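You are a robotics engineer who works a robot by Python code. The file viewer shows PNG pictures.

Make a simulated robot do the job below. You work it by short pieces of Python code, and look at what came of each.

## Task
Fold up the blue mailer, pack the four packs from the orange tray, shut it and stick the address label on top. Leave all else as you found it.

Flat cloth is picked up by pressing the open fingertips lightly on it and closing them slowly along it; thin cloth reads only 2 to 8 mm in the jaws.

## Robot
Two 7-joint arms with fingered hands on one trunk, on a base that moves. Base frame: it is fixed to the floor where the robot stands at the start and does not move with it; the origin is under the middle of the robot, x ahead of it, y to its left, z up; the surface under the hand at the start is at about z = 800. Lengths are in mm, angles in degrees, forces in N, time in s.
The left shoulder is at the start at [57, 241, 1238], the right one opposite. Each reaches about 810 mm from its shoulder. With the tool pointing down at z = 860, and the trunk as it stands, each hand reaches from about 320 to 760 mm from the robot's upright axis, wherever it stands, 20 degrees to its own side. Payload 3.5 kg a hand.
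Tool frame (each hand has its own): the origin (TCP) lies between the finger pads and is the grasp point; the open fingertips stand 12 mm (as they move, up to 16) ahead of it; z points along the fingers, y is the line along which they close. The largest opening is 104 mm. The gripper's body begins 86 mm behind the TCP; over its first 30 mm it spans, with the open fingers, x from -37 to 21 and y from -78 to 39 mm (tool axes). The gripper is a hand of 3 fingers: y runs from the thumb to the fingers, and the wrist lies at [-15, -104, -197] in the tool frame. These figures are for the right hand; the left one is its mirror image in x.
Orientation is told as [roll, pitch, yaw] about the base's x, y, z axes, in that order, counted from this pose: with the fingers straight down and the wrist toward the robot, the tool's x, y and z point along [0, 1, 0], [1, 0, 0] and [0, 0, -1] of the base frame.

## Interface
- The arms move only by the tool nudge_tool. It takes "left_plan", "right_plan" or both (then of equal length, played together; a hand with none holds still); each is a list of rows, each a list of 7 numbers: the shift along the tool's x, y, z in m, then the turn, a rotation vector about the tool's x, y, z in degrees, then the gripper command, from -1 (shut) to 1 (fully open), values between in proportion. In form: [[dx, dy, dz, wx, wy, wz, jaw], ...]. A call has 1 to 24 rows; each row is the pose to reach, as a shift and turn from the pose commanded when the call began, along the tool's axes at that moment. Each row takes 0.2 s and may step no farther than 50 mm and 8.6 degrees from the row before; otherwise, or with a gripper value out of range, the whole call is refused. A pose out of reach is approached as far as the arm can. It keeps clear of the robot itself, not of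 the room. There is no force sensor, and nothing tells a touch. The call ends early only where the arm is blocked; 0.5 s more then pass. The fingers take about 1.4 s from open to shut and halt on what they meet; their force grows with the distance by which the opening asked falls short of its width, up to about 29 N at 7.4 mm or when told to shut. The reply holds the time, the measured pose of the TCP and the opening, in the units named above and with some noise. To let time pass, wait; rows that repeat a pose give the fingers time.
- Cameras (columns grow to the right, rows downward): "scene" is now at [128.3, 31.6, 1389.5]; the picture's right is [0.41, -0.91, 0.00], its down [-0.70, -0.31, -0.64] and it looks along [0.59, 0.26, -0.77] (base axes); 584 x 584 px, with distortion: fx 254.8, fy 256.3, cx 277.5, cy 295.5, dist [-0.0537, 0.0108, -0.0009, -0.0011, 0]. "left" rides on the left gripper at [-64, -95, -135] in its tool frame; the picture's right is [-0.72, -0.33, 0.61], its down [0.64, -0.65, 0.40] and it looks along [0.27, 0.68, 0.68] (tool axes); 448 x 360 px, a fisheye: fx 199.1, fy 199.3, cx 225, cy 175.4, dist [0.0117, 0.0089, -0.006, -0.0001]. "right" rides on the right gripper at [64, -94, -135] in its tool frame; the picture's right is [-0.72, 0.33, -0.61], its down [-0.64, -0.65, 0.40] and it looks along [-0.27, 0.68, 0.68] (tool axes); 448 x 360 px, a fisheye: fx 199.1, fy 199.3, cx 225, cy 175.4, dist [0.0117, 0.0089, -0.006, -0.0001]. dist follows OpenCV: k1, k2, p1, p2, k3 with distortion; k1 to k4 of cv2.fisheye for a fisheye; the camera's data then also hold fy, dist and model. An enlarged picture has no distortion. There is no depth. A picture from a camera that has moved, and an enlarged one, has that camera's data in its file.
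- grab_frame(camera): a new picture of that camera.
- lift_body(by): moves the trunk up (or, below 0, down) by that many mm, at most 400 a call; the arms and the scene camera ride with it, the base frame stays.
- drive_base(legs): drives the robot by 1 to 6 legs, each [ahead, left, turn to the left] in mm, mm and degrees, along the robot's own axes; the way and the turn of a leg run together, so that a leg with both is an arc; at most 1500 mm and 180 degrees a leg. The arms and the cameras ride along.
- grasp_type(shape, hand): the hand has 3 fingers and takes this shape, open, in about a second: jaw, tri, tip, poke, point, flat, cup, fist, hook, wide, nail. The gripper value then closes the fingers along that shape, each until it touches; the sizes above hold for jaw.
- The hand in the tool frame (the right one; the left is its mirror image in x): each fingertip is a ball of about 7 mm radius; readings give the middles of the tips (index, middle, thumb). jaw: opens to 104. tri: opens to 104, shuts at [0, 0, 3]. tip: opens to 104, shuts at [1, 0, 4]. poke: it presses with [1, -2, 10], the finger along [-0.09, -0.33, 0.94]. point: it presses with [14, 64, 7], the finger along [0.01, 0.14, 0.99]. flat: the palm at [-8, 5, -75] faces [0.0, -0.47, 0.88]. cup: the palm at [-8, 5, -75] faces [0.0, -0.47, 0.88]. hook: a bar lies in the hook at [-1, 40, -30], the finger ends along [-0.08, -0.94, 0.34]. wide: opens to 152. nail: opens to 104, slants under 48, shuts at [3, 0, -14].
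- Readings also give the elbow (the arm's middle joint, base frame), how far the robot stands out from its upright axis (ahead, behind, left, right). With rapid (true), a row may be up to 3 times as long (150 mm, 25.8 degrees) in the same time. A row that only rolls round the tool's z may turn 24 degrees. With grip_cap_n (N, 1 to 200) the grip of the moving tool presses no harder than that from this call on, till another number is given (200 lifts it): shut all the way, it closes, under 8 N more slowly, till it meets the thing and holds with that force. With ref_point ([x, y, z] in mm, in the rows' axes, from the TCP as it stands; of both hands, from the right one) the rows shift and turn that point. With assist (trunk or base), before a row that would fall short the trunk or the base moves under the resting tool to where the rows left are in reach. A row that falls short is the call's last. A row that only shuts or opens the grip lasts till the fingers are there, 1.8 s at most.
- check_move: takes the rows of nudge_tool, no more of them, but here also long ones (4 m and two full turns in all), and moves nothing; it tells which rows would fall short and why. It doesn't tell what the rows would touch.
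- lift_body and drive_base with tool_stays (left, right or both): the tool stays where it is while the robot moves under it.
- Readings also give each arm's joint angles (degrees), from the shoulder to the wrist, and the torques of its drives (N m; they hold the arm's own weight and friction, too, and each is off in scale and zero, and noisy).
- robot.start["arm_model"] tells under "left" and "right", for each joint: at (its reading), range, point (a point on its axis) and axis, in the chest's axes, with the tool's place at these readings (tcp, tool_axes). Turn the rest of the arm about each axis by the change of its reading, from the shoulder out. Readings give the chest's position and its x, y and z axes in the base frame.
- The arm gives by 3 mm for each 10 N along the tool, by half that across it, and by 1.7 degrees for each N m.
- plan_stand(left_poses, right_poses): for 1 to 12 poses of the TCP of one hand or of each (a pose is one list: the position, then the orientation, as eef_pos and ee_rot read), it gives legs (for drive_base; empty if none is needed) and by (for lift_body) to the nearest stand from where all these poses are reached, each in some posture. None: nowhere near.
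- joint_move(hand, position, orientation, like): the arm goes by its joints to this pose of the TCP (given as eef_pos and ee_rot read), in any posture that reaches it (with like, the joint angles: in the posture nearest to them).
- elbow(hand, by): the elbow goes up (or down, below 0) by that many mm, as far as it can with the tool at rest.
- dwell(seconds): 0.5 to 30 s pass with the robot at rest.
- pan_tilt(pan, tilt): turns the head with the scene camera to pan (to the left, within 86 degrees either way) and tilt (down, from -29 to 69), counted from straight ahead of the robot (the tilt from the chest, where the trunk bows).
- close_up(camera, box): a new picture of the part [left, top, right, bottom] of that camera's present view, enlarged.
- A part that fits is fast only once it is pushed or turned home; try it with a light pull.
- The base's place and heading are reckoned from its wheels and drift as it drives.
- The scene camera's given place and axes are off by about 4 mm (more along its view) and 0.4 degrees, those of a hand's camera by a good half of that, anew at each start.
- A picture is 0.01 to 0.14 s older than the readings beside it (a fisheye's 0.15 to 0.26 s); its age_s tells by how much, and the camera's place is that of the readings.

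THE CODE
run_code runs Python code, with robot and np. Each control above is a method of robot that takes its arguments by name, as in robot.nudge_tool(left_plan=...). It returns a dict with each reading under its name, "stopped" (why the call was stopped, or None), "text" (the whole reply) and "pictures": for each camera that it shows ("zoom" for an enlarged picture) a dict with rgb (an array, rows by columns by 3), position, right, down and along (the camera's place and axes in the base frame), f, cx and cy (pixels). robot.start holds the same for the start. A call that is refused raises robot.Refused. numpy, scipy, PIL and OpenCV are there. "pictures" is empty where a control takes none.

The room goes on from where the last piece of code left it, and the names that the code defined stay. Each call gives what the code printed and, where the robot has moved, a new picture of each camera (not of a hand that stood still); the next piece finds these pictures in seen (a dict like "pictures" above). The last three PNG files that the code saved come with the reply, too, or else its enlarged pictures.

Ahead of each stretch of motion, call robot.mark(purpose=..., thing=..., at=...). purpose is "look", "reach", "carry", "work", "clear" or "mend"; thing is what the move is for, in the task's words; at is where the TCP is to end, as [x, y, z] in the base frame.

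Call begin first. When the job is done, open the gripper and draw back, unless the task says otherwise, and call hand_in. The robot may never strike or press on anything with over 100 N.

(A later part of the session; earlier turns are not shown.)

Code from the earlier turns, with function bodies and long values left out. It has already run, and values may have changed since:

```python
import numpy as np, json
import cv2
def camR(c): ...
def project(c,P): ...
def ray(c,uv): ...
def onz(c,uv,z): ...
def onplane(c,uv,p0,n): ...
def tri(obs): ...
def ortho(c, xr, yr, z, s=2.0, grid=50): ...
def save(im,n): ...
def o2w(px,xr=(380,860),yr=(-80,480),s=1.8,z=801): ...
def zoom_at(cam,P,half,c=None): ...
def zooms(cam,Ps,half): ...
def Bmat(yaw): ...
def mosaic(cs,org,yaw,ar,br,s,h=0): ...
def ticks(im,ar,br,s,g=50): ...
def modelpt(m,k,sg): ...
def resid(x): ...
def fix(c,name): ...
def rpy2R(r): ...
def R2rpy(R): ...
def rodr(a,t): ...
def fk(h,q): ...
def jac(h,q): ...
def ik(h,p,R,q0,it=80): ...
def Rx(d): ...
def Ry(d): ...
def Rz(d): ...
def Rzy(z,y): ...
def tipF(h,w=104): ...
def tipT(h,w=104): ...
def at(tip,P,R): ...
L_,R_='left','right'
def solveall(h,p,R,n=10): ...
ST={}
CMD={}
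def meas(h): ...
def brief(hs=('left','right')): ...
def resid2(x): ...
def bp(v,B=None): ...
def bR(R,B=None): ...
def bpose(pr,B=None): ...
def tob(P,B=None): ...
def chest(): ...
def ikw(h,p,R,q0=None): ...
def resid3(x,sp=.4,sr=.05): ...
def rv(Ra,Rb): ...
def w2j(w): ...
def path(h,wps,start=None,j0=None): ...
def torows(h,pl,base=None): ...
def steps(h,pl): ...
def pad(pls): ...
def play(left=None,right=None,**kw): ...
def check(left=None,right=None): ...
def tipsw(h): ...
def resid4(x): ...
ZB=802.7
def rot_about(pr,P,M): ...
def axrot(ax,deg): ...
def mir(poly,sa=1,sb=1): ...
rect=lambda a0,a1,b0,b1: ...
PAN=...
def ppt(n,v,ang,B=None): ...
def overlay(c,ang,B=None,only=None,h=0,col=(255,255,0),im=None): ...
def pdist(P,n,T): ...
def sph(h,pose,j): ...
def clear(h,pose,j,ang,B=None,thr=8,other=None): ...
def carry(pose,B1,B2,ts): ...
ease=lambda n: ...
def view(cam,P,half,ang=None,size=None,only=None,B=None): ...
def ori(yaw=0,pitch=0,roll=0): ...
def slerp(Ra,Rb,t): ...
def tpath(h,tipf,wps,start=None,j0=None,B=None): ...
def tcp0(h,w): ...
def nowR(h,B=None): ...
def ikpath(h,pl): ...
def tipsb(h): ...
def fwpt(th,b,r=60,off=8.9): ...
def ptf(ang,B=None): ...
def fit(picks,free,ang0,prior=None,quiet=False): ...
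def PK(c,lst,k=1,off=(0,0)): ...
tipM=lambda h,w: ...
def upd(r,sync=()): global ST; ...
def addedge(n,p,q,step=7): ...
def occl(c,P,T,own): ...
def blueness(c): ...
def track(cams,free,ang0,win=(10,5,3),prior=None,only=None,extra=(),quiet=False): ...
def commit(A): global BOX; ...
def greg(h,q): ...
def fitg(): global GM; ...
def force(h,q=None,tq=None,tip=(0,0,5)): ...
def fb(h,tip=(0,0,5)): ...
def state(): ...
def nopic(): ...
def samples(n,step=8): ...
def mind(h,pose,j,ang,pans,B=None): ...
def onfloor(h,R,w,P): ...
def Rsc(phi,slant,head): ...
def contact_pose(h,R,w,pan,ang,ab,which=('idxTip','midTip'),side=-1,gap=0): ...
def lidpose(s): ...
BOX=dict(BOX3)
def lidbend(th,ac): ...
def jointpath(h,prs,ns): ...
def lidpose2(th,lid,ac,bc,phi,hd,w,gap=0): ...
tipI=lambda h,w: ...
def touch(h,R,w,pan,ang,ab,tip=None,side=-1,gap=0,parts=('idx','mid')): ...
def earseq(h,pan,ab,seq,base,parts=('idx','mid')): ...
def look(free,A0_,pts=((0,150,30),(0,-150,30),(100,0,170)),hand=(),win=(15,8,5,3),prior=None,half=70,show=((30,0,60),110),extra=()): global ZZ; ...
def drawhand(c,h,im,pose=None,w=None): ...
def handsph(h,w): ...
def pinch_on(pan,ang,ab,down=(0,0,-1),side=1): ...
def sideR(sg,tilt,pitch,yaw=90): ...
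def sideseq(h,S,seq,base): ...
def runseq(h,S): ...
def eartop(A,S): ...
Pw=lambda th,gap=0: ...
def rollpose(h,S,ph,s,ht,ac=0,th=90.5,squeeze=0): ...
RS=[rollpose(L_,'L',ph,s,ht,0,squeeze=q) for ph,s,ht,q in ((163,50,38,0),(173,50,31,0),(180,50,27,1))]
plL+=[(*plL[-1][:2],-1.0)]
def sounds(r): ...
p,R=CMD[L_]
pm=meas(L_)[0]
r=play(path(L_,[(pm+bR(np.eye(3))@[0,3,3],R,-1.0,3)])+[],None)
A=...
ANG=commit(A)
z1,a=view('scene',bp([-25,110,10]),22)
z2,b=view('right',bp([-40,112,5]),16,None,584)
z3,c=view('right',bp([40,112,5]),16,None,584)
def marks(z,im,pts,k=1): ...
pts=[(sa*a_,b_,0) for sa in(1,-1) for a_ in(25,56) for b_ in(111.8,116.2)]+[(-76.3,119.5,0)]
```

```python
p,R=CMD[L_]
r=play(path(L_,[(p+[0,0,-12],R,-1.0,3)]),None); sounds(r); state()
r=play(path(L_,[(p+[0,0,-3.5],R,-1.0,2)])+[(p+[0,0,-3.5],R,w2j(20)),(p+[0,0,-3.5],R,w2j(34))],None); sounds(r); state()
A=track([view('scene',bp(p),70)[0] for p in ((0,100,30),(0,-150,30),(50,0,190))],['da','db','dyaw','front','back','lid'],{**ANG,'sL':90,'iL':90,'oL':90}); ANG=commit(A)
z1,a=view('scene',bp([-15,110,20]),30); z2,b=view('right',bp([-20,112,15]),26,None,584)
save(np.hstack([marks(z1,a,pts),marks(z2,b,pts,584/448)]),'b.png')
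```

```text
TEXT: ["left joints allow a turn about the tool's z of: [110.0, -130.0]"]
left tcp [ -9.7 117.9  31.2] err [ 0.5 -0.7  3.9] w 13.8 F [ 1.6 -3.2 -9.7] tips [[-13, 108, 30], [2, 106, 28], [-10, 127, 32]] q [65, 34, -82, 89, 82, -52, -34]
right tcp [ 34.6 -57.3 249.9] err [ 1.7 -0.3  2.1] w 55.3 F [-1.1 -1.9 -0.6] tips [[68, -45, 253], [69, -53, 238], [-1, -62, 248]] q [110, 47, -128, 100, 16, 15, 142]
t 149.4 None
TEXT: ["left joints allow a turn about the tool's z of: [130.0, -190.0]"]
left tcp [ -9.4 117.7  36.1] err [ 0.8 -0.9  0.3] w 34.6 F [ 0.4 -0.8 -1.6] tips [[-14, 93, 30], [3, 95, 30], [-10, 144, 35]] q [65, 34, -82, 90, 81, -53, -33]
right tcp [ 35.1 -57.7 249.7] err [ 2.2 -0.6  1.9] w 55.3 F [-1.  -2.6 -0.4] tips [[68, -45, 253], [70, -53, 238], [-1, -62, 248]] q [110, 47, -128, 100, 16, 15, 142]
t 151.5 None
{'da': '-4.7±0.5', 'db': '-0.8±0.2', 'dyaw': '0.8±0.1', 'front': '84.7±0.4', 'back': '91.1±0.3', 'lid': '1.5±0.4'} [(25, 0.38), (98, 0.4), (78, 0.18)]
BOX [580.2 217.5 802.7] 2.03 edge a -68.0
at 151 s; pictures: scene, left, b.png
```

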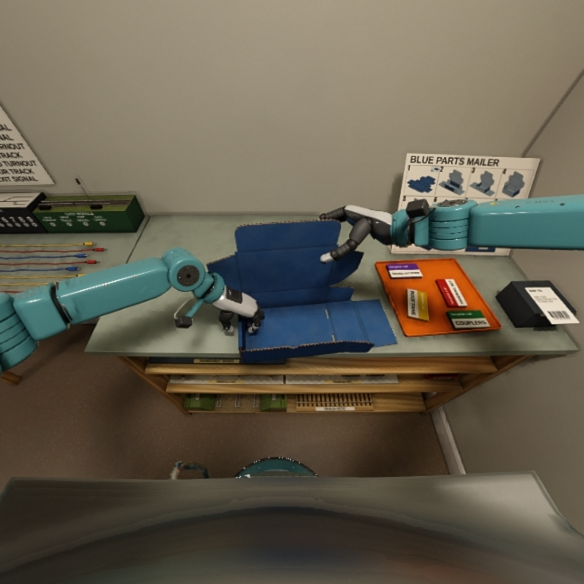

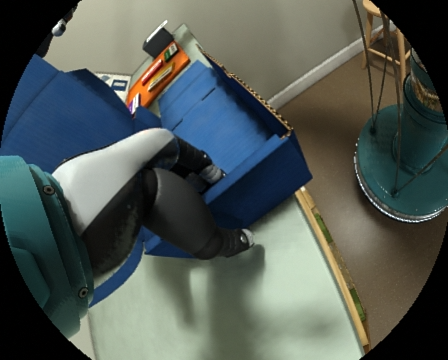

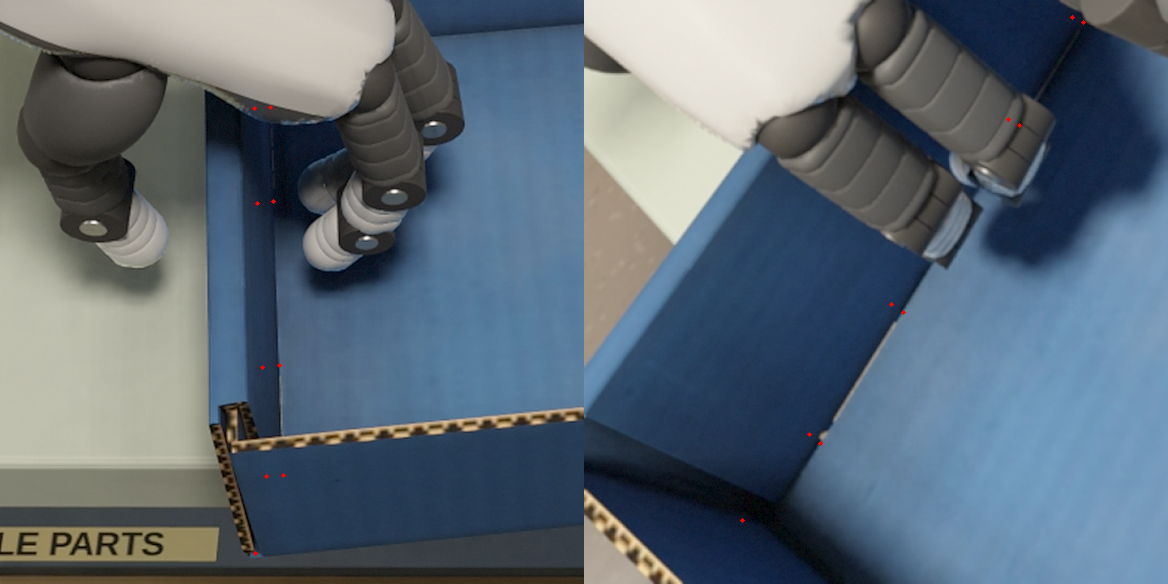

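```python
ANG={'front':84.7,'back':84,'lid':0,'tuck':0,'dL':3,'oL':90,'sL':90,'iL':90,'eFL':90,'eBL':90}
Pn=tob(CMD[R_][0]+CMD[R_][1]@tipF(R_,56)); Ra=nowR(R_); print(Pn)
plR=tpath(R_,tipF,[(Pn+[38,-28,-2],Ra,56,3),([118,-205,232],Ra,56,5)])
Rq=ori(-90,0); Pq=[0,116.6,36]
plL=tpath(L_,tcp0,[(Pq,Rq,None,4)]); plL=plL+[plL[-1]]*3+[(*plL[-1][:2],w2j(14))]
robot.mark(purpose="clear",thing="lid of the blue mailer",at=plR[-1][0].tolist())
for i,(p,R,j) in enumerate(plR): print(i,clear(R_,(p,R),j,ANG,None,10),end='')
play(plL,plR); play([(*CMD[L_],-1.0)],None)
A=track([view('scene',bp(p),70)[0] for p in ((0,100,30),(0,-150,30),(80,0,190))],['da','db','dyaw','front','back','lid'],ANG); ANG=commit(A)
BOX4=dict(o=np.array([573,253.5,ZB]),yaw=-12.); Bt=dict(o=BOX4['o'],yaw=-12.)
dr=[(p,R,-1.0) for p,R in carry(CMD[L_],BOX,Bt,ease(9))]
dr=[(p+[0,0,1.5*np.sin(np.pi*(i+1)/9)],Rz(-3*(i+1)/9)@R,j) for i,(p,R,j) in enumerate(dr)]
robot.mark(purpose="carry",thing="blue mailer",at=dr[-1][0].tolist())
play(dr,None); BOX=dict(BOX4); state()
A=look(['da','db','dyaw','front','back','lid'],ANG,pts=((0,100,30),(0,-150,30),(80,0,190)),show=((0,-40,60),105),win=(25,12,6,3))
```

```text
[ 71.0579551  -49.08903622 243.84698037]
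0 ['tuck:idx -10']1 ['lid:midTip 8', 'tuck:midTip -7']2 ['lid:midTip 9', 'tuck:idxTip -3']3 ['tuck:idxTip 1']4 ['tuck:idxTip 6']5 []6 []7 []{'da': '0.1±0.5', 'db': '1.1±0.2', 'dyaw': '0.0±0.1', 'front': '84.5±0.4', 'back': '91.0±0.3', 'lid': '0.8±0.3'} [(25, 0.34), (100, 0.35), (85, 0.25)]
BOX [580.3 218.6 802.7] 2.05 edge a -68.0
left tcp [  1.9 115.   36.9] err [ 2.  -0.5  0.9] w 7.1 F [-0.1 -0.6 -1. ] tips [[-5, 107, 34], [13, 106, 34], [1, 125, 35]] q [64, 31, -76, 73, 101, -64, -72]
right tcp [ 147.6 -220.9  236.3] err [ 0.2 -1.3  0.3] w 55.3 F [ 0.2 -1.6  0. ] tips [[177, -201, 239], [180, -209, 225], [114, -233, 234]] q [105, 48, -132, 67, 12, 47, 143]
t 156.7 None
{'da': '4.2±0.5', 'db': '-1.0±0.3', 'dyaw': '2.5±0.1', 'front': '84.7±0.4', 'back': '91.1±0.3', 'lid': '0.2±0.3'} [(33, 0.45), (95, 0.36), (81, 0.25)]
at 157 s; pictures: scene, right, left, a.png
```

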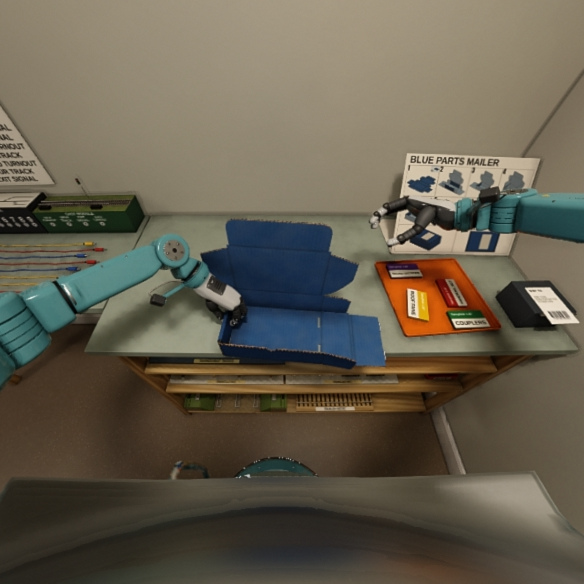

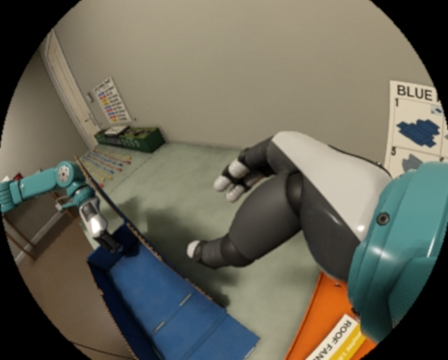

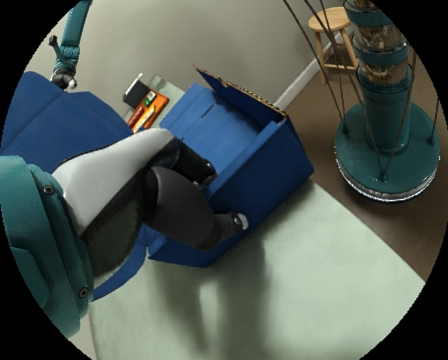

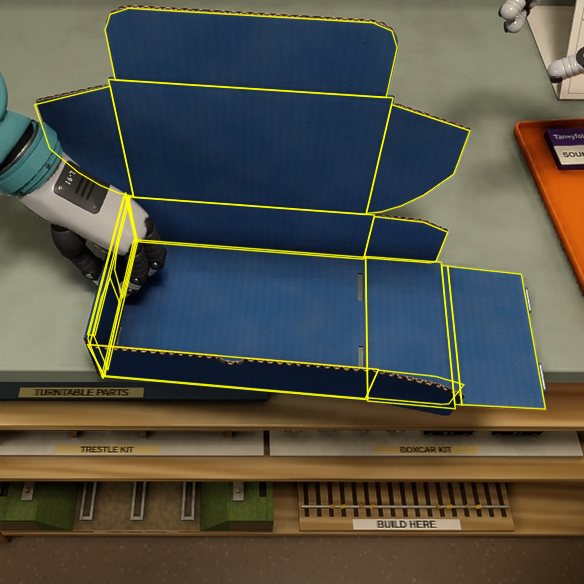

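```python
ANG=commit(A)
print(BOX, ANG)
import inspect
```

```text
BOX [576.9 251.6 802.7] -9.47 edge a -62.1
{'o': array([576.85773852, 251.61976792, 802.7       ]), 'yaw': np.float64(-9.468352491114443)} {'front': np.float64(84.67572131488812), 'back': np.float64(91.06890966746808), 'lid': np.float64(0.16529695618163637), 'tuck': 0, 'dL': 3, 'oL': 90, 'sL': 90, 'iL': 90, 'eFL': 90, 'eBL': 90}
at 157 s; pictures: none, as the robot has not moved
```

```python
r=robot.grab_frame(camera='scene')
from PIL import Image
im=r['pictures']['scene']['rgb']
Image.fromarray(im).resize((1168,1168),Image.LANCZOS).save('s.png')
z,a=view('scene',bp((40,-40,30)),200,ANG)
save(a,'a.png')
brief()
print(PAN if isinstance(PAN,dict) else type(PAN))
```

```text
left pos [598.8 365.6 839.6] rot [0.0, -0.2, -104.9] w 7.1 err [ 1.9 -0.9  0.9] [-0.2  0.1  0.1] q [64, 31, -76, 73, 101, -64, -72]
right pos [ 671.4    6.7 1039. ] rot [57.9, 0.2, 11.6] w 55.3 err [-0.  -1.3  0.3] [-0.1  0.2 -0.3] q [105, 48, -132, 67, 12, 47, 143]
t 156.7 stopped None
{'base': (None, None, None, [(-76.3, -119.5), (76.3, -119.5), (76.3, 119.5), (-76.3, 119.5)]), 'front': ('base', (-76.3, 0), (0, 1, 0), [(-150.8, -117.7), (-76.3, -117.7), (-76.3, 117.7), (-150.8, 117.7)]), 'back': ('base', (76.3, 0), (0, -1, 0), [(76.3, -117.7), (151.5, -117.7), (151.5, 117.7), (76.3, 117.7)]), 'lid': ('back', (151.5, 0), (0, -1, 0), [(151.5, -109.8), (300, -109.8), (300, 109.8), (151.5, 109.8)]), 'tuck': ('lid', (300, 0), (0, -1, 0), [(300, -104.5), (348, -104.5), (362, -98.5), (368, -84.5), (368, 84.5), (362, 98.5), (348, 104.5), (300, 104.5)]), 'eFL': ('front', (0, 117.7), (1, 0, 0), [(-79, 117.7), (-79, 184), (-82, 189.4), (-133, 189.4), (-146, 164), (-149, 117.7)]), 'eBL': ('back', (0, 117.7), (1, 0, 0), [(79, 117.7), (79, 184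), (82, 189.4), (133, 189.4), (146, 164), (149, 117.7)]), 'dL': ('lid', (0, 109.8), (1, 0, 0), [(153, 109.8), (157, 123), (168, 139), (186, 156), (217, 175), (270.4, 175), (293, 109.8)]), 'oL': ('base', (0, 119.5), (1, 0, 0), [(-77.5, 119.5), (77.5, 119.5), (77.5, 195.8), (-77.5, 195.8)]), 'sL': ('oL', (0, 195.8), (1, 0, 0), [(-73.5, 195.8), (73.5, 195.8), (73.5, 202), (-73.5, 202)]), 'iL': ('sL', (0, 202), (1, 0, 0), [(-73.3, 202), (73.3, 202), (70.5, 274.7), (-70.5, 274.7)]), 'eFR': ('front', (0, -117.7), (-1, 0, 0), [(-79, -117.7), (-79, -184), (-82, -189.4), (-133, -189.4), (-146, -164), (-149, -117.7)]), 'eBR': ('back', (0, -117.7), (-1, 0, 0), [(79, -117.7), (79, -184), (82, -189.4), (133, -189.4), (146, -164), (149, -117.7)]), 'dR': ('lid', (0, -109.8), (-1, 0, 0), [(153, -109.8), (157, -123), (168, -139), (186, -156), (217, -175), (270.4, -175), (293, -109.8)]), 'oR': ('base', (0, -119.5), (-1, 0, 0), [(-77.5, -119.5), (77.5, -119.5), (77.5, -195.8), (-77.5, -195.8)]), 'sR': ('oR', (0, -195.8), (-1, 0, 0), [(-73.5, -195.8), (73.5, -195.8), (73.5, -202), (-73.5, -202)]), 'iR': ('sR', (0, -202), (-1, 0, 0), [(-73.3, -202), (73.3, -202), (70.5, -274.7), (-70.5, -274.7)])}
at 157 s; pictures: s.png, a.png
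```

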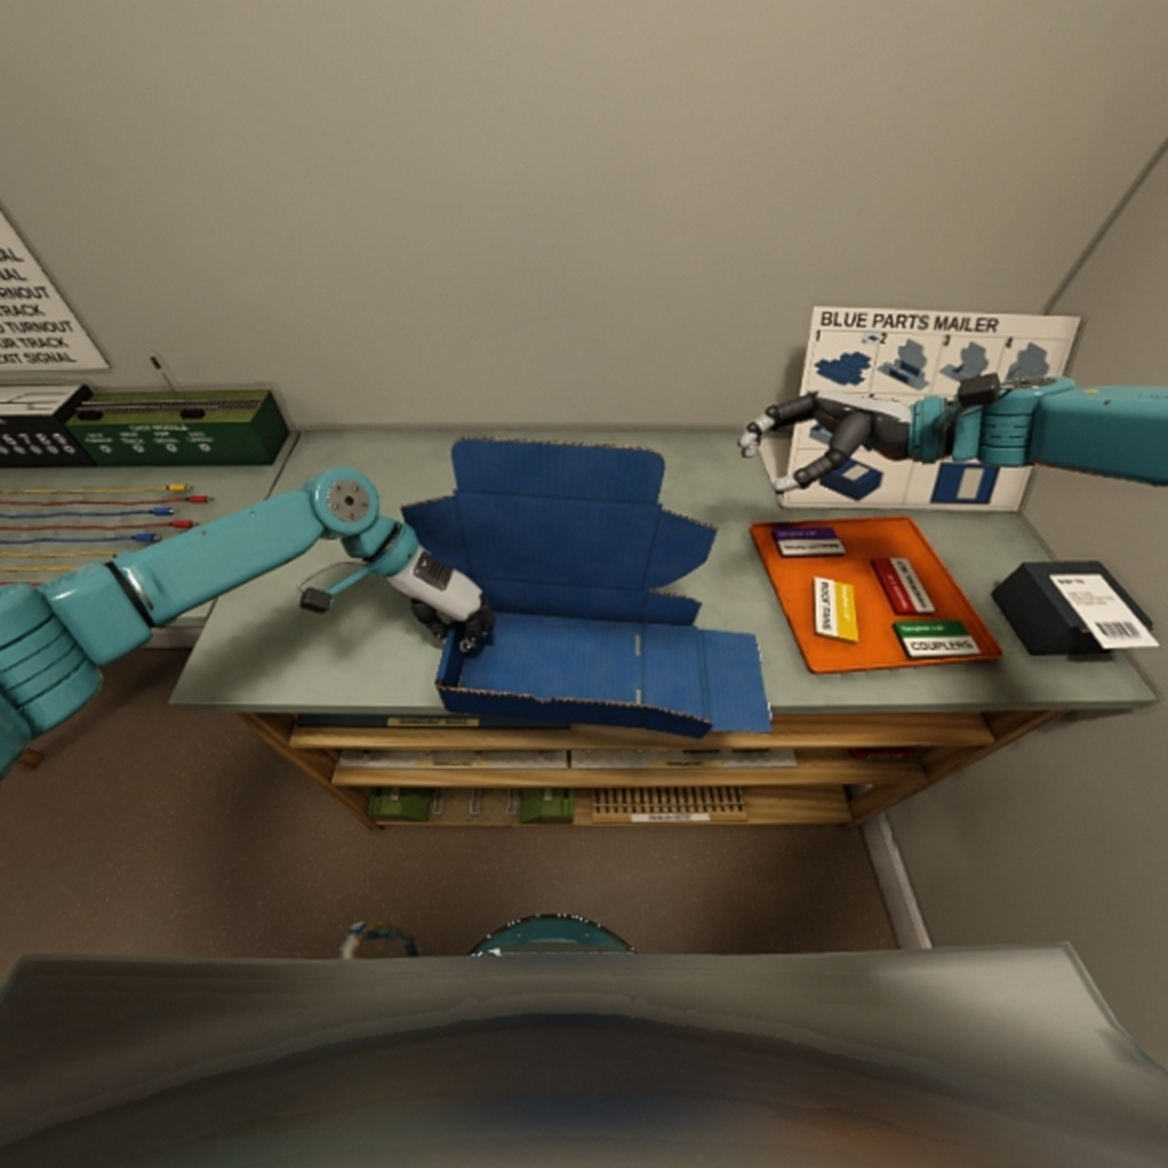

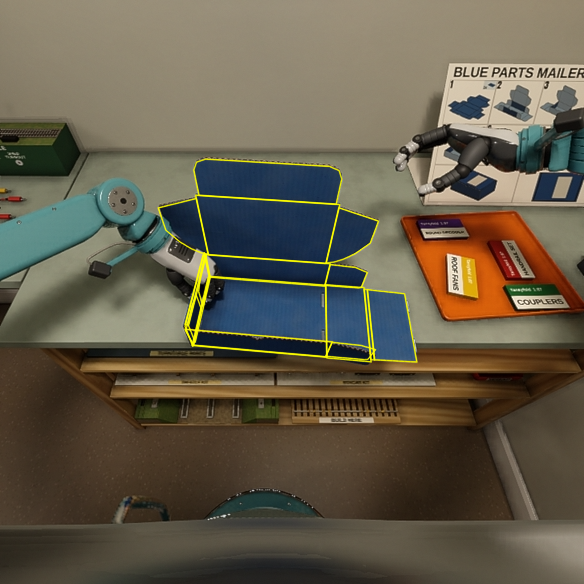

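```python
z,a=view('scene',bp((0,-170,30)),80,ANG,900)
save(a,'a.png')
z2,b=view('scene',bp((0,110,30)),60,None,900)
save(b,'b.png')
r=robot.close_up(camera='scene',box=[390,145,550,265])
Image.fromarray(r['pictures']['zoom']['rgb']).resize((1100,825),Image.LANCZOS).save('c.png')
```

```text
at 157 s; pictures: a.png, b.png, c.png
```

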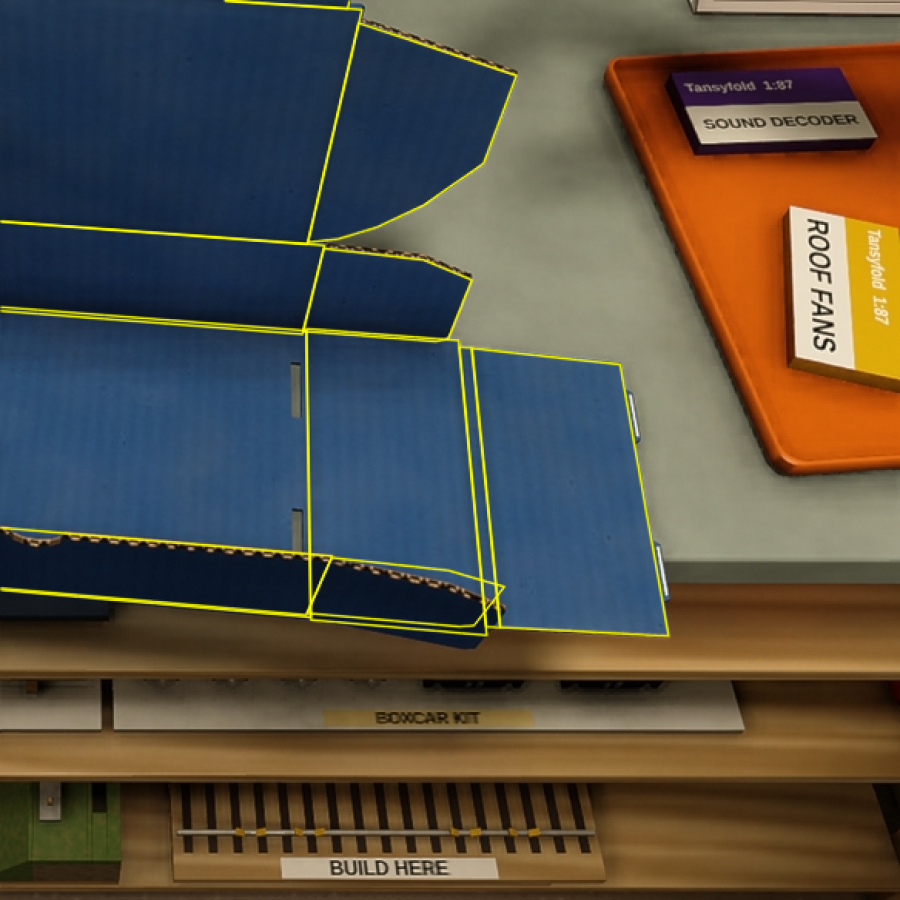

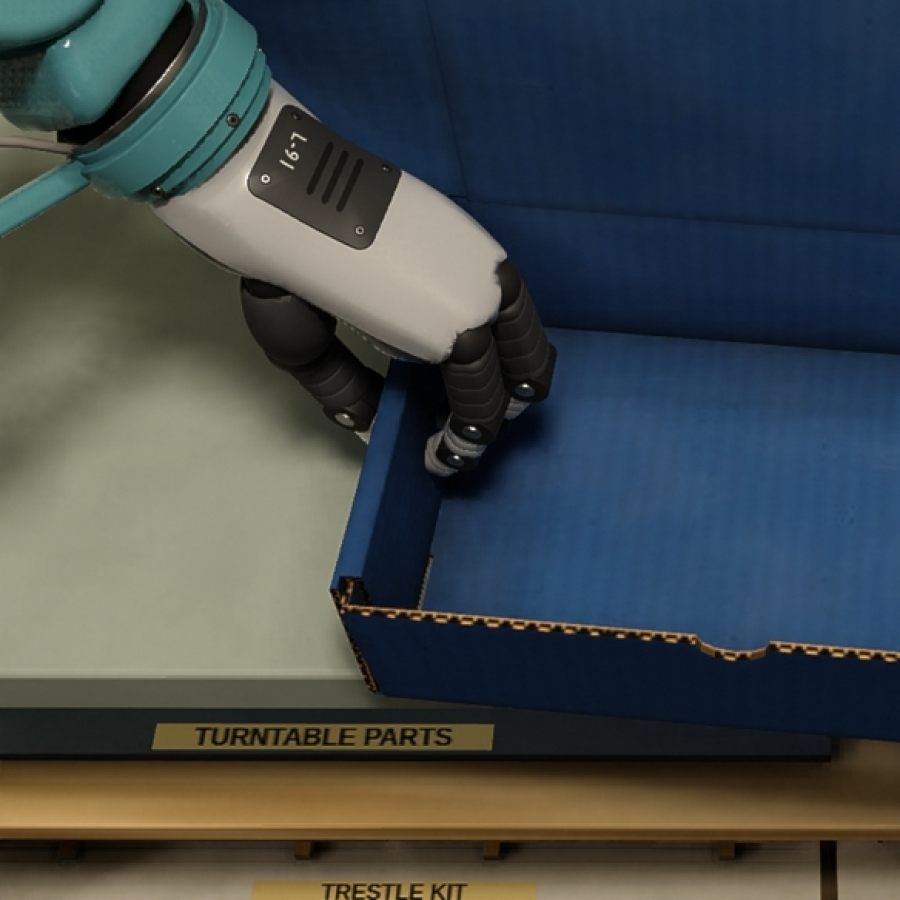

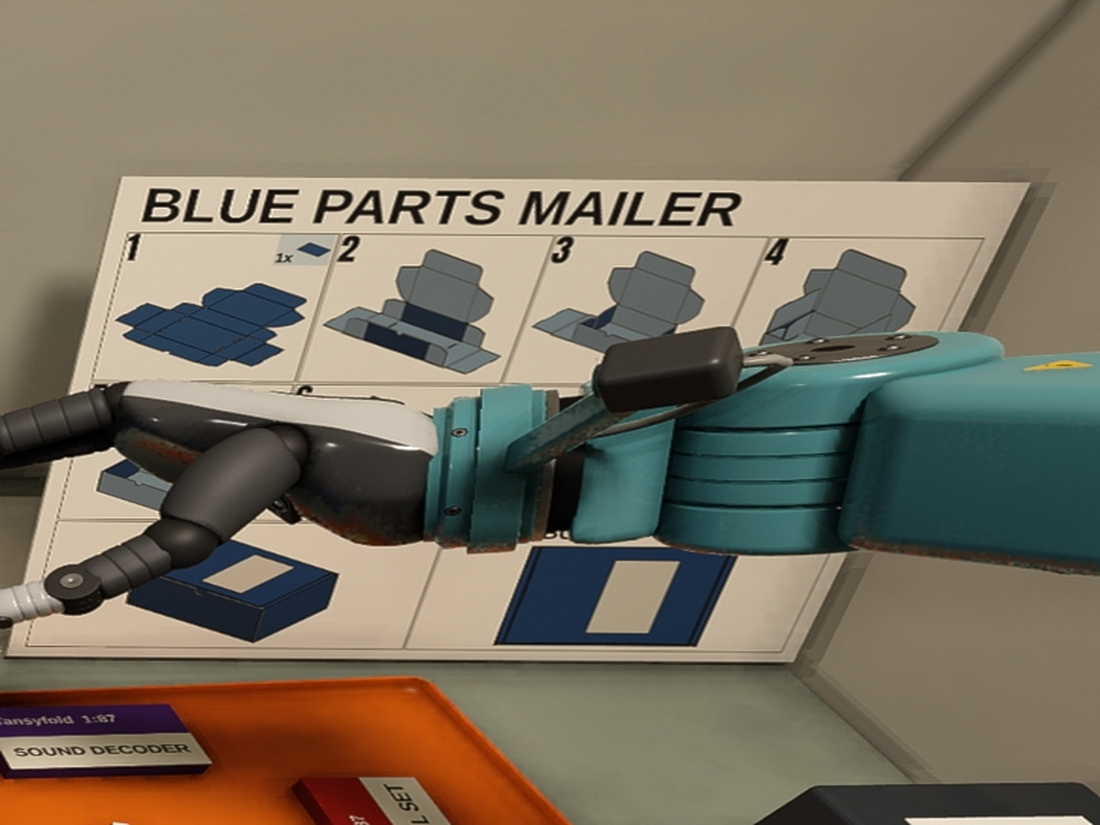

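```python
z,a=view('scene',bp((-40,112,0)),22,None,700)
z2,b=view('scene',bp((40,112,0)),22,None,700)
save(np.hstack([a,b]),'a.png')
r=robot.grab_frame(camera='left'); r2=robot.grab_frame(camera='right')
save(np.hstack([cv2.resize(r['pictures']['left']['rgb'],None,fx=1.6,fy=1.6,interpolation=cv2.INTER_CUBIC),cv2.resize(r2['pictures']['right']['rgb'],None,fx=1.6,fy=1.6,interpolation=cv2.INTER_CUBIC)]),'b.png')
print(ST['text'])
try:
    z3,c=view('right',bp((0,112,10)),40,None,900); save(c,'c.png')
except Exception as e: print(e)
```

```text
t: 156.7
left_eef_pos: [598.8, 365.6, 839.6]
left_ee_rot: [0.0, -0.2, -104.9]
left_grip_width: 7.1
left_shape: jaw
left_fingertips: [[-6.3, 8.4, 2.9], [11.7, 8.7, 3.4], [-1.3, -9.6, 1.8]]
left_joint angles: [63.8, 31.2, -75.5, 72.7, 100.9, -64.1, -72.3]
left_joint torques: [12.21, 1.21, 5.56, 2.09, 0.58, -0.01, -0.01]
left_elbow: [428.1, 634.4, 1095.3]
right_eef_pos: [671.4, 6.7, 1039.0]
right_ee_rot: [57.9, 0.2, 11.6]
right_grip_width: 55.3
right_shape: jaw
right_fingertips: [[5.7, 34.9, 3.6], [-10.8, 34.8, 4.4], [-0.4, -36.0, 3.0]]
right_joint angles: [105.4, 48.4, -131.9, 66.9, 12.5, 47.4, 142.9]
right_joint torques: [14.9, -1.53, 3.76, -2.41, 0.72, 0.21, 0.0]
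right_elbow: [354.7, -189.3, 1253.9]
left joints allow a turn about the tool's z of: [100.0, -160.0]
trunk travel left (down, up): [-334.0, 420.0]
robot x, y, heading: [111.1, 284.0, -4.1]
stands out: [652.0, 240.0, 445.0, 526.0]
chest position: [148.2, 278.4, 1239.9]
chest axes: [[0.9926, -0.0664, -0.1021], [0.0668, 0.9978, 0.0], [0.1018, -0.0068, 0.9948]]
head pan, tilt: [0.0, 52.1]
at 157 s; pictures: a.png, b.png, c.png
```

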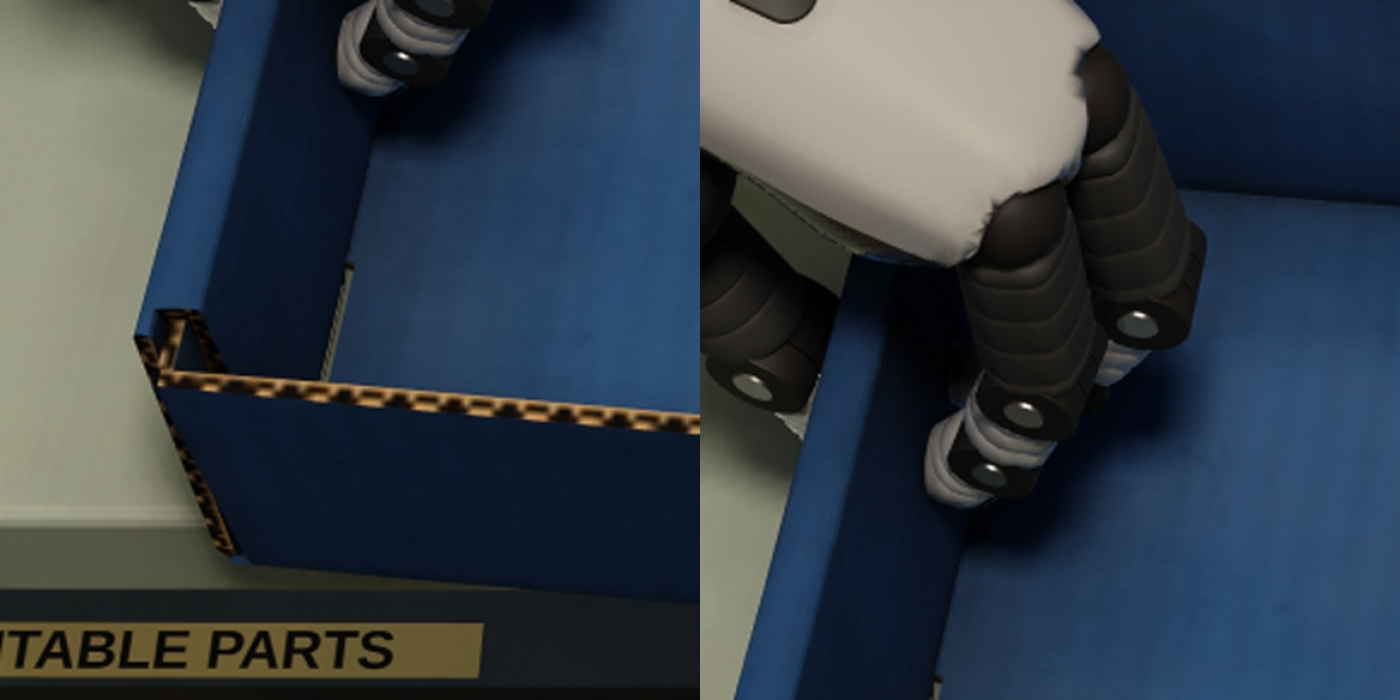

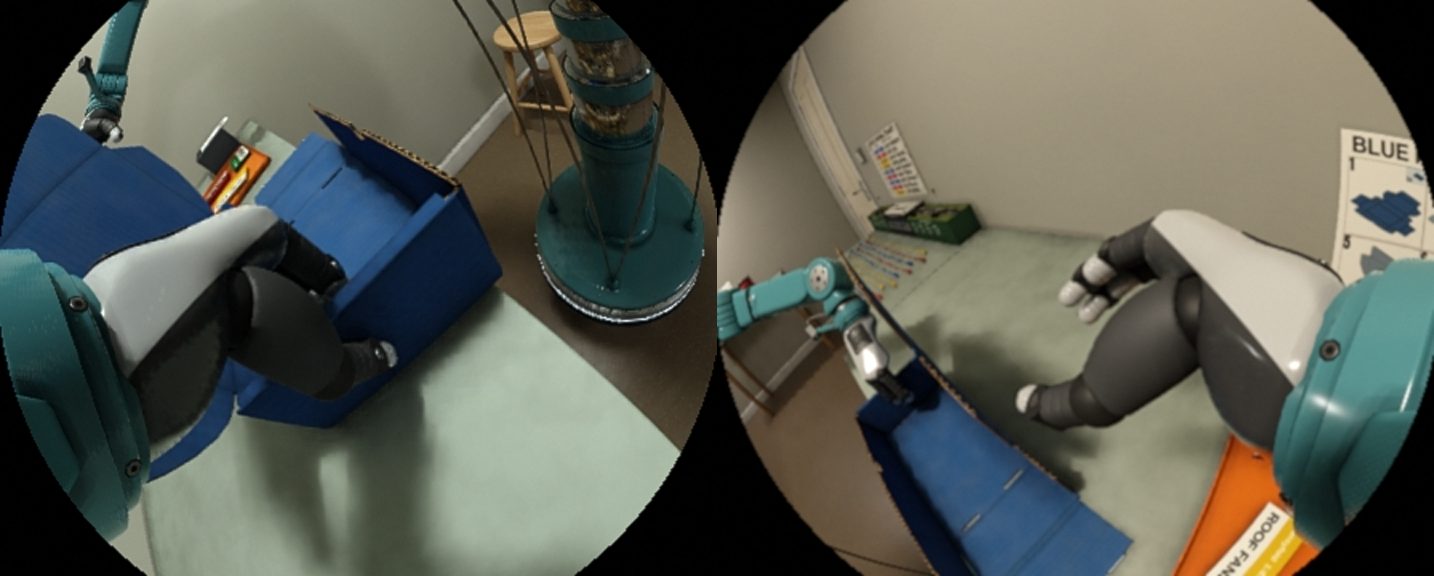

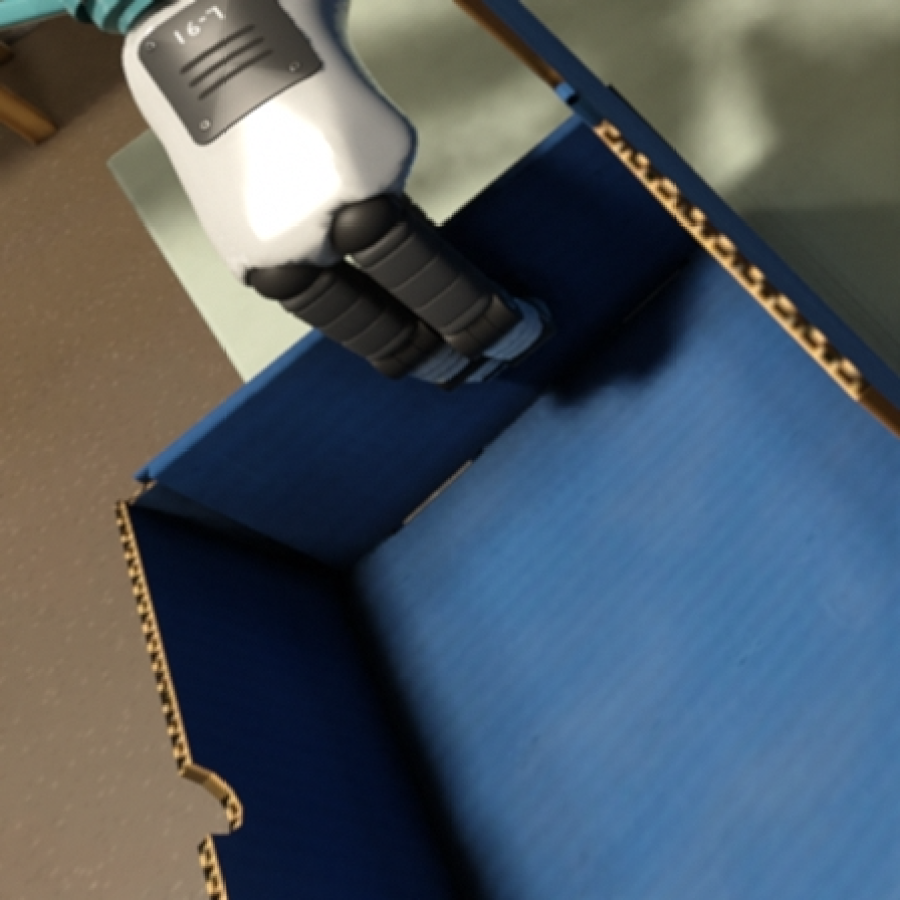

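```python
import linecache
ks=[k for k,v in linecache.cache.items() if len(v)==4 and any(('robot.' in l or 'earseq' in l or 'play(' in l) for l in v[2]) and not k.startswith('/usr')]
print(len(ks),ks[:3],ks[-3:])
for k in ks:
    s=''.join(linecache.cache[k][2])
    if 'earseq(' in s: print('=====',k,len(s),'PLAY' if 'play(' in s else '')
nopic()
```

```text
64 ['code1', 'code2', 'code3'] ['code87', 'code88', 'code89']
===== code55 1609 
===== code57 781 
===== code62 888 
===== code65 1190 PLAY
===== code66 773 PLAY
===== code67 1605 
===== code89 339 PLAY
at 157 s; pictures: n.png
```

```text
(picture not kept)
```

```python
ANG={**ANG,'eFR':-12}
A=look(['da','db','dyaw','front','back','lid','eFR','eBR','dR'],ANG,pts=((0,100,30),(0,-170,30),(80,0,190)),hand=[('right',(0,-150,30),90)],show=((0,-80,60),105))
ANG=commit(A)
Rh5=Ry(-12)@ori(-80,3); hpL=onfloor(L_,Rh5,4,(0,-10))
ReR=ori(0,0,62)
ES=earseq(R_,'eBR',(113,-168),[(0,ReR,42,9,4,0),(25,ReR,40,0,3,1),(55,ReR,38,0,2,1),(85,ReR,36,0,2,0),(112,ReR,34,0,2,0),(135,ReR,34,0,3,0)],ANG)
for pr,w,n,A in ES: print(A['eBR'],(pr[0]+pr[1]@tipF(R_,w)).round(),(pr[0]+pr[1]@tipT(R_,w)).round(),clear(R_,bpose(pr),w2j(w),A,None,14,(*bpose(hpL[:2]),w2j(4))))
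print('L pin',clear(L_,bpose(hpL[:2]),w2j(4),ANG,None,20))
seq=[(-12,ori(36,5),46,166,10,4),(20,ori(44,5),42,166,0,3),(55,ori(57,5),38,165,0,2),(85,ori(72,5),34,165,0,3),(112,ori(88,5),30,168,0,2),(135,ori(100,5),28,172,0,3)]
EF=[earseq(R_,'eFR',(-116,-bb),[(e,R,w,g,n,0)],{**ANG,'eBR':72},parts=('th',))[0] for e,R,w,bb,g,n in seq]
for pr,w,n,A in EF: print(A['eFR'],(pr[0]+pr[1]@tipT(R_,w)).round(),(pr[0]+pr[1]@tipF(R_,w)).round(),clear(R_,bpose(pr),w2j(w),A,None,14,(*bpose(hpL[:2]),w2j(4))))
for nm,pr in (('back0',ES[0][0]),('back135',ES[-1][0]),('f0',EF[0][0]),('f135',EF[-1][0])):
    for q0 in (ST['right_joint angles'],[40,25,-55,100,45,-60,10]):
        q,e,m=ikw(R_,*bpose(pr),q0); print(nm,q.round(),round(e),round(m))
```

```text
{'da': '1.4±0.4', 'db': '0.1±0.2', 'dyaw': '-0.1±0.1', 'front': '83.6±0.3', 'back': '91.9±0.4', 'lid': '-0.6±0.5', 'eFR': '-6.5±0.4', 'eBR': '-0.0±0.6', 'dR': '-0.1±0.7'} [(34, 0.51), (112, 0.35), (77, 0.21), (40, 0.93)]
BOX [578.3 251.5 802.7] -9.59 edge a -63.5
0 [  93. -168.   36.] [  36. -168.   39.] ['eBR:midTip 9']
25 [  62. -167.   35.] [   7. -168.   38.] ['eBR:idxTip -0']
55 [  40. -156.   34.] [ -13. -156.   36.] ['eBR:idxTip -0']
85 [  26. -134.   34.] [ -24. -134.   37.] ['eBR:idxTip 0']
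112 [  24. -110.   34.] [ -25. -110.   37.] ['eBR:idxTip 0']
135 [ 31. -90.  34.] [-17. -90.  37.] ['back:idx 10', 'eBR:idxTip 0']
L pin ['base:idxTip 0', 'table:idxTip 3']
-12 [-110. -160.   35.] [ -60. -127.   39.] ['front:idxTip 8', 'eFR:idxTip 8']
20 [ -72. -166.   39.] [ -30. -128.   42.] ['eFR:thTip 0']
55 [ -47. -152.   42.] [ -16. -109.   45.] ['eFR:thTip 0']
85 [ -35. -130.   43.] [-17. -85.  46.] ['eFR:thTip 0', 'hand:idx 10']
112 [ -31. -107.   44.] [-27. -62.  46.] ['eFR:thTip 0', 'hand:mid -10']
135 [-36. -85.  43.] [-41. -43.  45.] ['eFR:thTip 0', 'hand:mid -13']
back0 [ 49.  52. -85.  83.  38.  13.  94.] 0 61
back0 [ 14.  29. -16.  83.  91. -36.   4.] 0 52
back135 [ 25.  44. -57.  97.  27.  -5.  86.] 0 47
back135 [ 11.  32. -32.  97.  68. -19.  31.] 0 47
f0 [ 50.  54. -89. 129.   9. -56.  63.] 0 15
f0 [ 18.  46. -51. 129.  14. -61.  36.] 0 15
f135 [  81.   34. -108.   93.  -66.   33.  123.] 0 39
f135 [ 49.  32. -62.  93.  83. -62. -52.] 0 51
at 157 s; pictures: a.png
```

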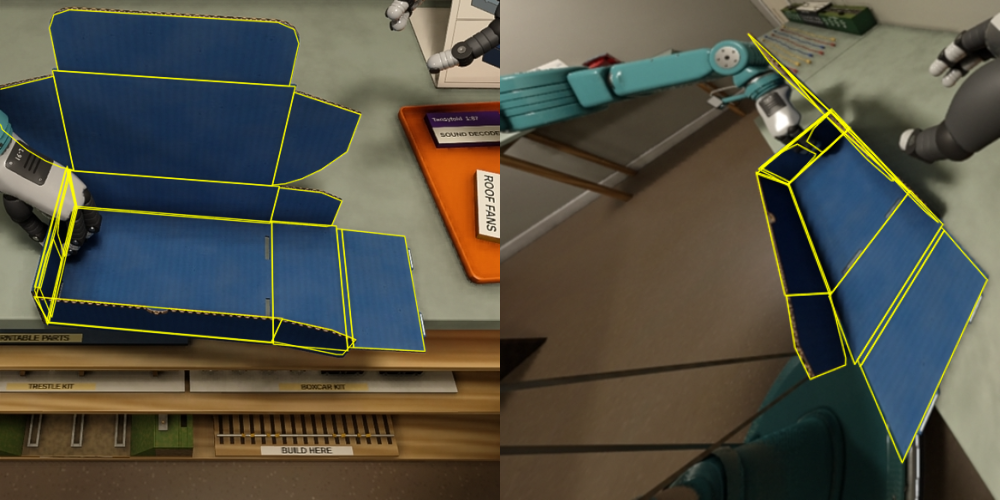

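```python
hpL=onfloor(L_,Rh5,4,(3,26))
Ra=nowR(L_); c0=tob(CMD[L_][0]); print(c0)
Rq=ori(-90,0)
pl0=tpath(L_,tcp0,[(c0+[0,0,3],Ra,26,2)])
plL=pl0+tpath(L_,tipT,[([0,134,80],slerp(Ra,Rq,.7),26,2),([0,123,96],Rq,26,2),([0,116.4,90],Rq,26,1),([0,116.4,77],Rq,26,2),([0,116.4,76],Rq,26,1)],start=pl0[-1][:2],j0=pl0[-1][2])
for i,(p,R,j) in enumerate(plL): print(i,clear(L_,(p,R),j,ANG,None,6),end='')
P0=ES[0][0][0]+ReR@tipF(R_,42); Rr=nowR(R_); print(tob(CMD[R_][0]+CMD[R_][1]@tipF(R_,56)))
plR=tpath(R_,tipF,[([122,-222,130],slerp(Rr,ReR,.6),50,4),([99,-208,55],ReR,44,3),(P0,ReR,42,3)])
print()
for i,(p,R,j) in enumerate(plR): print(i,clear(R_,(p,R),j,ANG,None,12),end='')
check(plL,plR); ikpath(R_,plR); nopic()
```

```text
[ -0.76638389 116.58324659  36.        ]
0 ['eFL:idxTip 6', 'eBL:thTip 5', 'oL:thTip 3', 'iL:idxTip 1']1 []2 []3 []4 []5 []6 []7 ['oL:thTip 0', 'sL:thTip -1', 'iL:thTip 0']8 ['oL:thTip -5', 'sL:thTip -7', 'iL:thTip -4']9 ['oL:thTip -6', 'sL:thTip -8', 'iL:thTip -5'][ 164.3990035  -210.15340272  232.        ]

0 []1 []2 []3 []4 []5 []6 []7 []8 ['eBR:midTip 11']9 ['eBR:midTip 9']left steps [25.7  1.9] 10
right steps [30.2  3.3] 10
every row is in reach
left fingertips at the last pose, as now bent (base frame): [[588.0, 338.0, 878.0], [605.0, 335.0, 878.0], [595.0, 355.0, 879.0]]
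right fingertips at the last pose, as now bent (base frame): [[650.0, 73.0, 847.0], [649.0, 65.0, 832.0], [579.0, 81.0, 842.0]]
right ik worst err 0 min margin 23 end q [49, 52, -85, 83, 38, 13, 94]
at 157 s; pictures: scene, n.png
```

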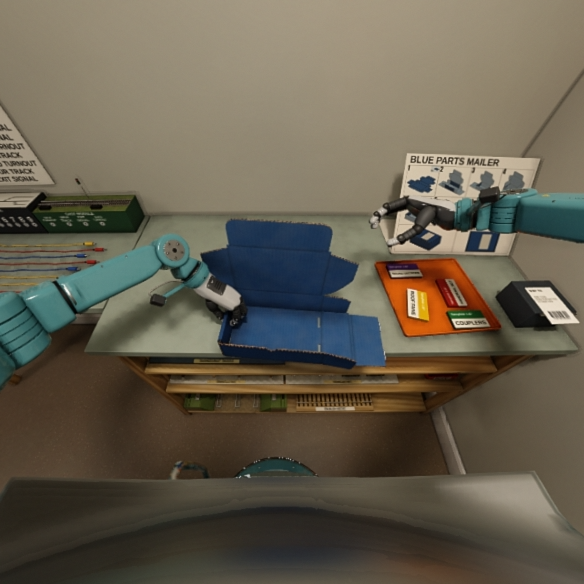

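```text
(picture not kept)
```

```python
robot.mark(purpose="reach",thing="top of the left side wall of the blue mailer",at=plL[5][0].tolist())
r=play(plL[:6],None); sounds(r); state()
A=look(['da','db','dyaw','front','back','lid','oL'],ANG,pts=((0,100,30),(0,-170,30),(80,0,190)),hand=[('left',(0,120,40),80),('right',(0,100,40),40)],show=((0,100,40),50),prior={'oL':3})
```

```text
TEXT: ["left joints allow a turn about the tool's z of: [120.0, -200.0]"]
left tcp [  1.6 103.   99. ] err [1.6 0.5 1. ] w 25.1 F [ 0.5 -0.7 -1.1] tips [[-4, 83, 96], [13, 84, 95], [1, 125, 95]] q [70, 35, -76, 84, 99, -63, -57]
right tcp [ 132.5 -225.8  236.2] err [ 0.1 -1.4  0.2] w 55.3 F [-0.  -2.2  0.3] tips [[163, -208, 239], [166, -215, 225], [98, -237, 234]] q [104, 49, -129, 67, 10, 47, 144]
t 158.3 None
{'da': '-0.9±0.2', 'db': '-1.2±0.2', 'dyaw': '-0.0±0.1', 'front': '83.7±0.2', 'back': '91.8±0.3', 'lid': '-0.4±0.4', 'oL': '94.0±1.0'} [(35, 0.32), (112, 0.42), (79, 0.19), (34, 1.02), (37, 0.73)]
at 158 s; pictures: scene, left, a.png
```

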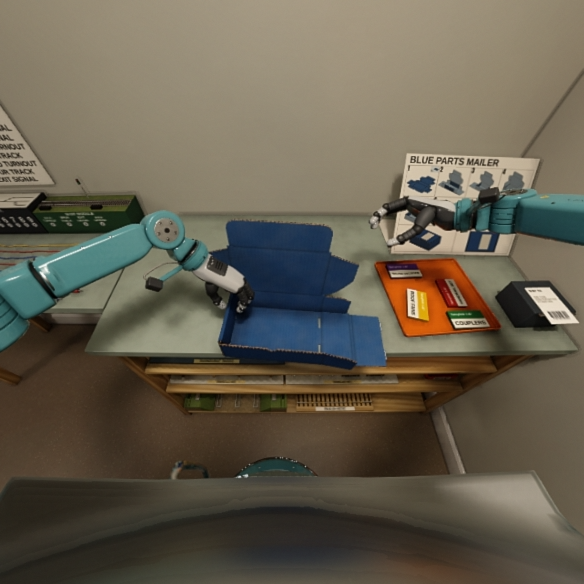

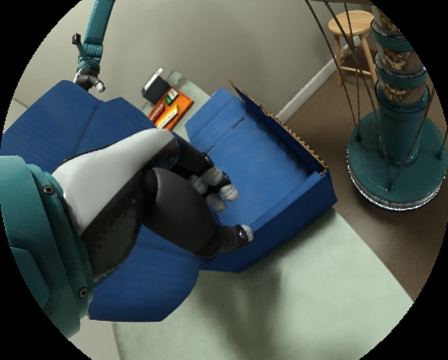

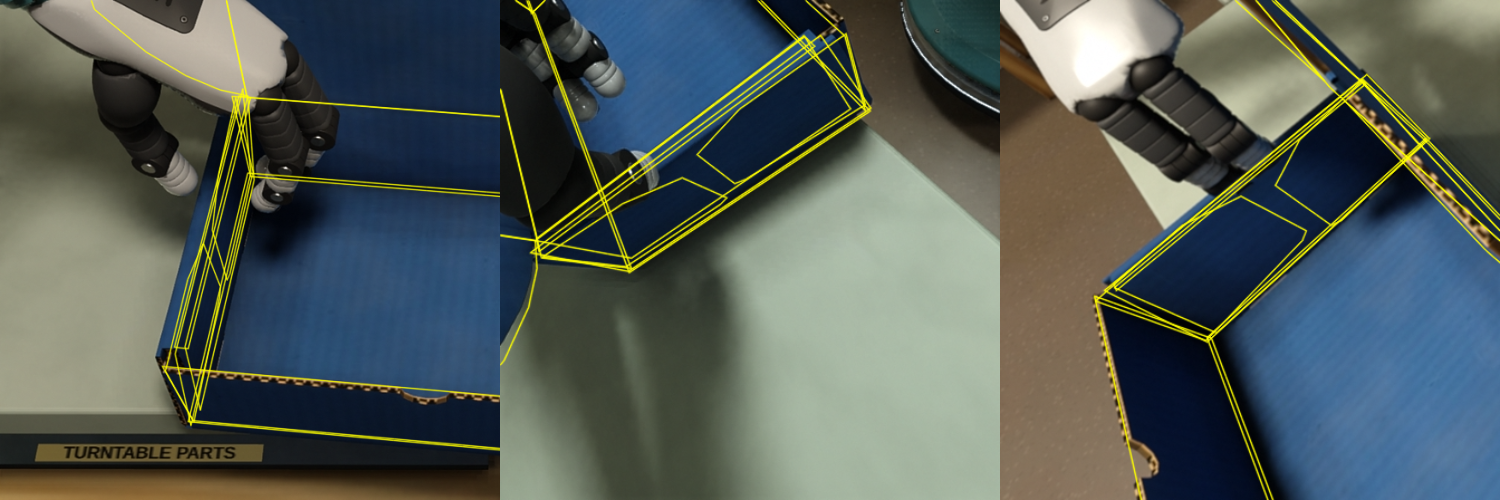

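```python
A['oL']=90; ANG=commit(A)
def gam(im,g=0.65): return np.clip(255*(im/255.)**g,0,255).astype(np.uint8)
z1,a=view('scene',bp([-62,116,70]),16,None,584); z2,b=view('left',bp([-62,116,70]),30,None,584); z3,c=view('right',bp([-62,116,70]),14,None,584)
pts=[(a_,b_,76.3) for a_ in(-73.5,-55,-40) for b_ in (112,120.8)]
save(np.hstack([marks(z1,a,pts),marks(z2,b,pts,584/448),marks(z3,c,pts,584/448)]),'a.png')
z1,a=view('scene',bp([-10,112,0]),26,None,700); z2,b=view('right',bp([0,112,5]),28,None,700)
pts=[(sa*a_,b_,0) for sa in(1,-1) for a_ in(25,56) for b_ in(111.8,116.2)]
save(np.hstack([marks(z1,a,pts,700/584),marks(z2,b,pts,700/448)]),'b.png')
```

```text
BOX [577.2 250.4 802.7] -9.62 edge a -62.5
at 158 s; pictures: a.png, b.png
```

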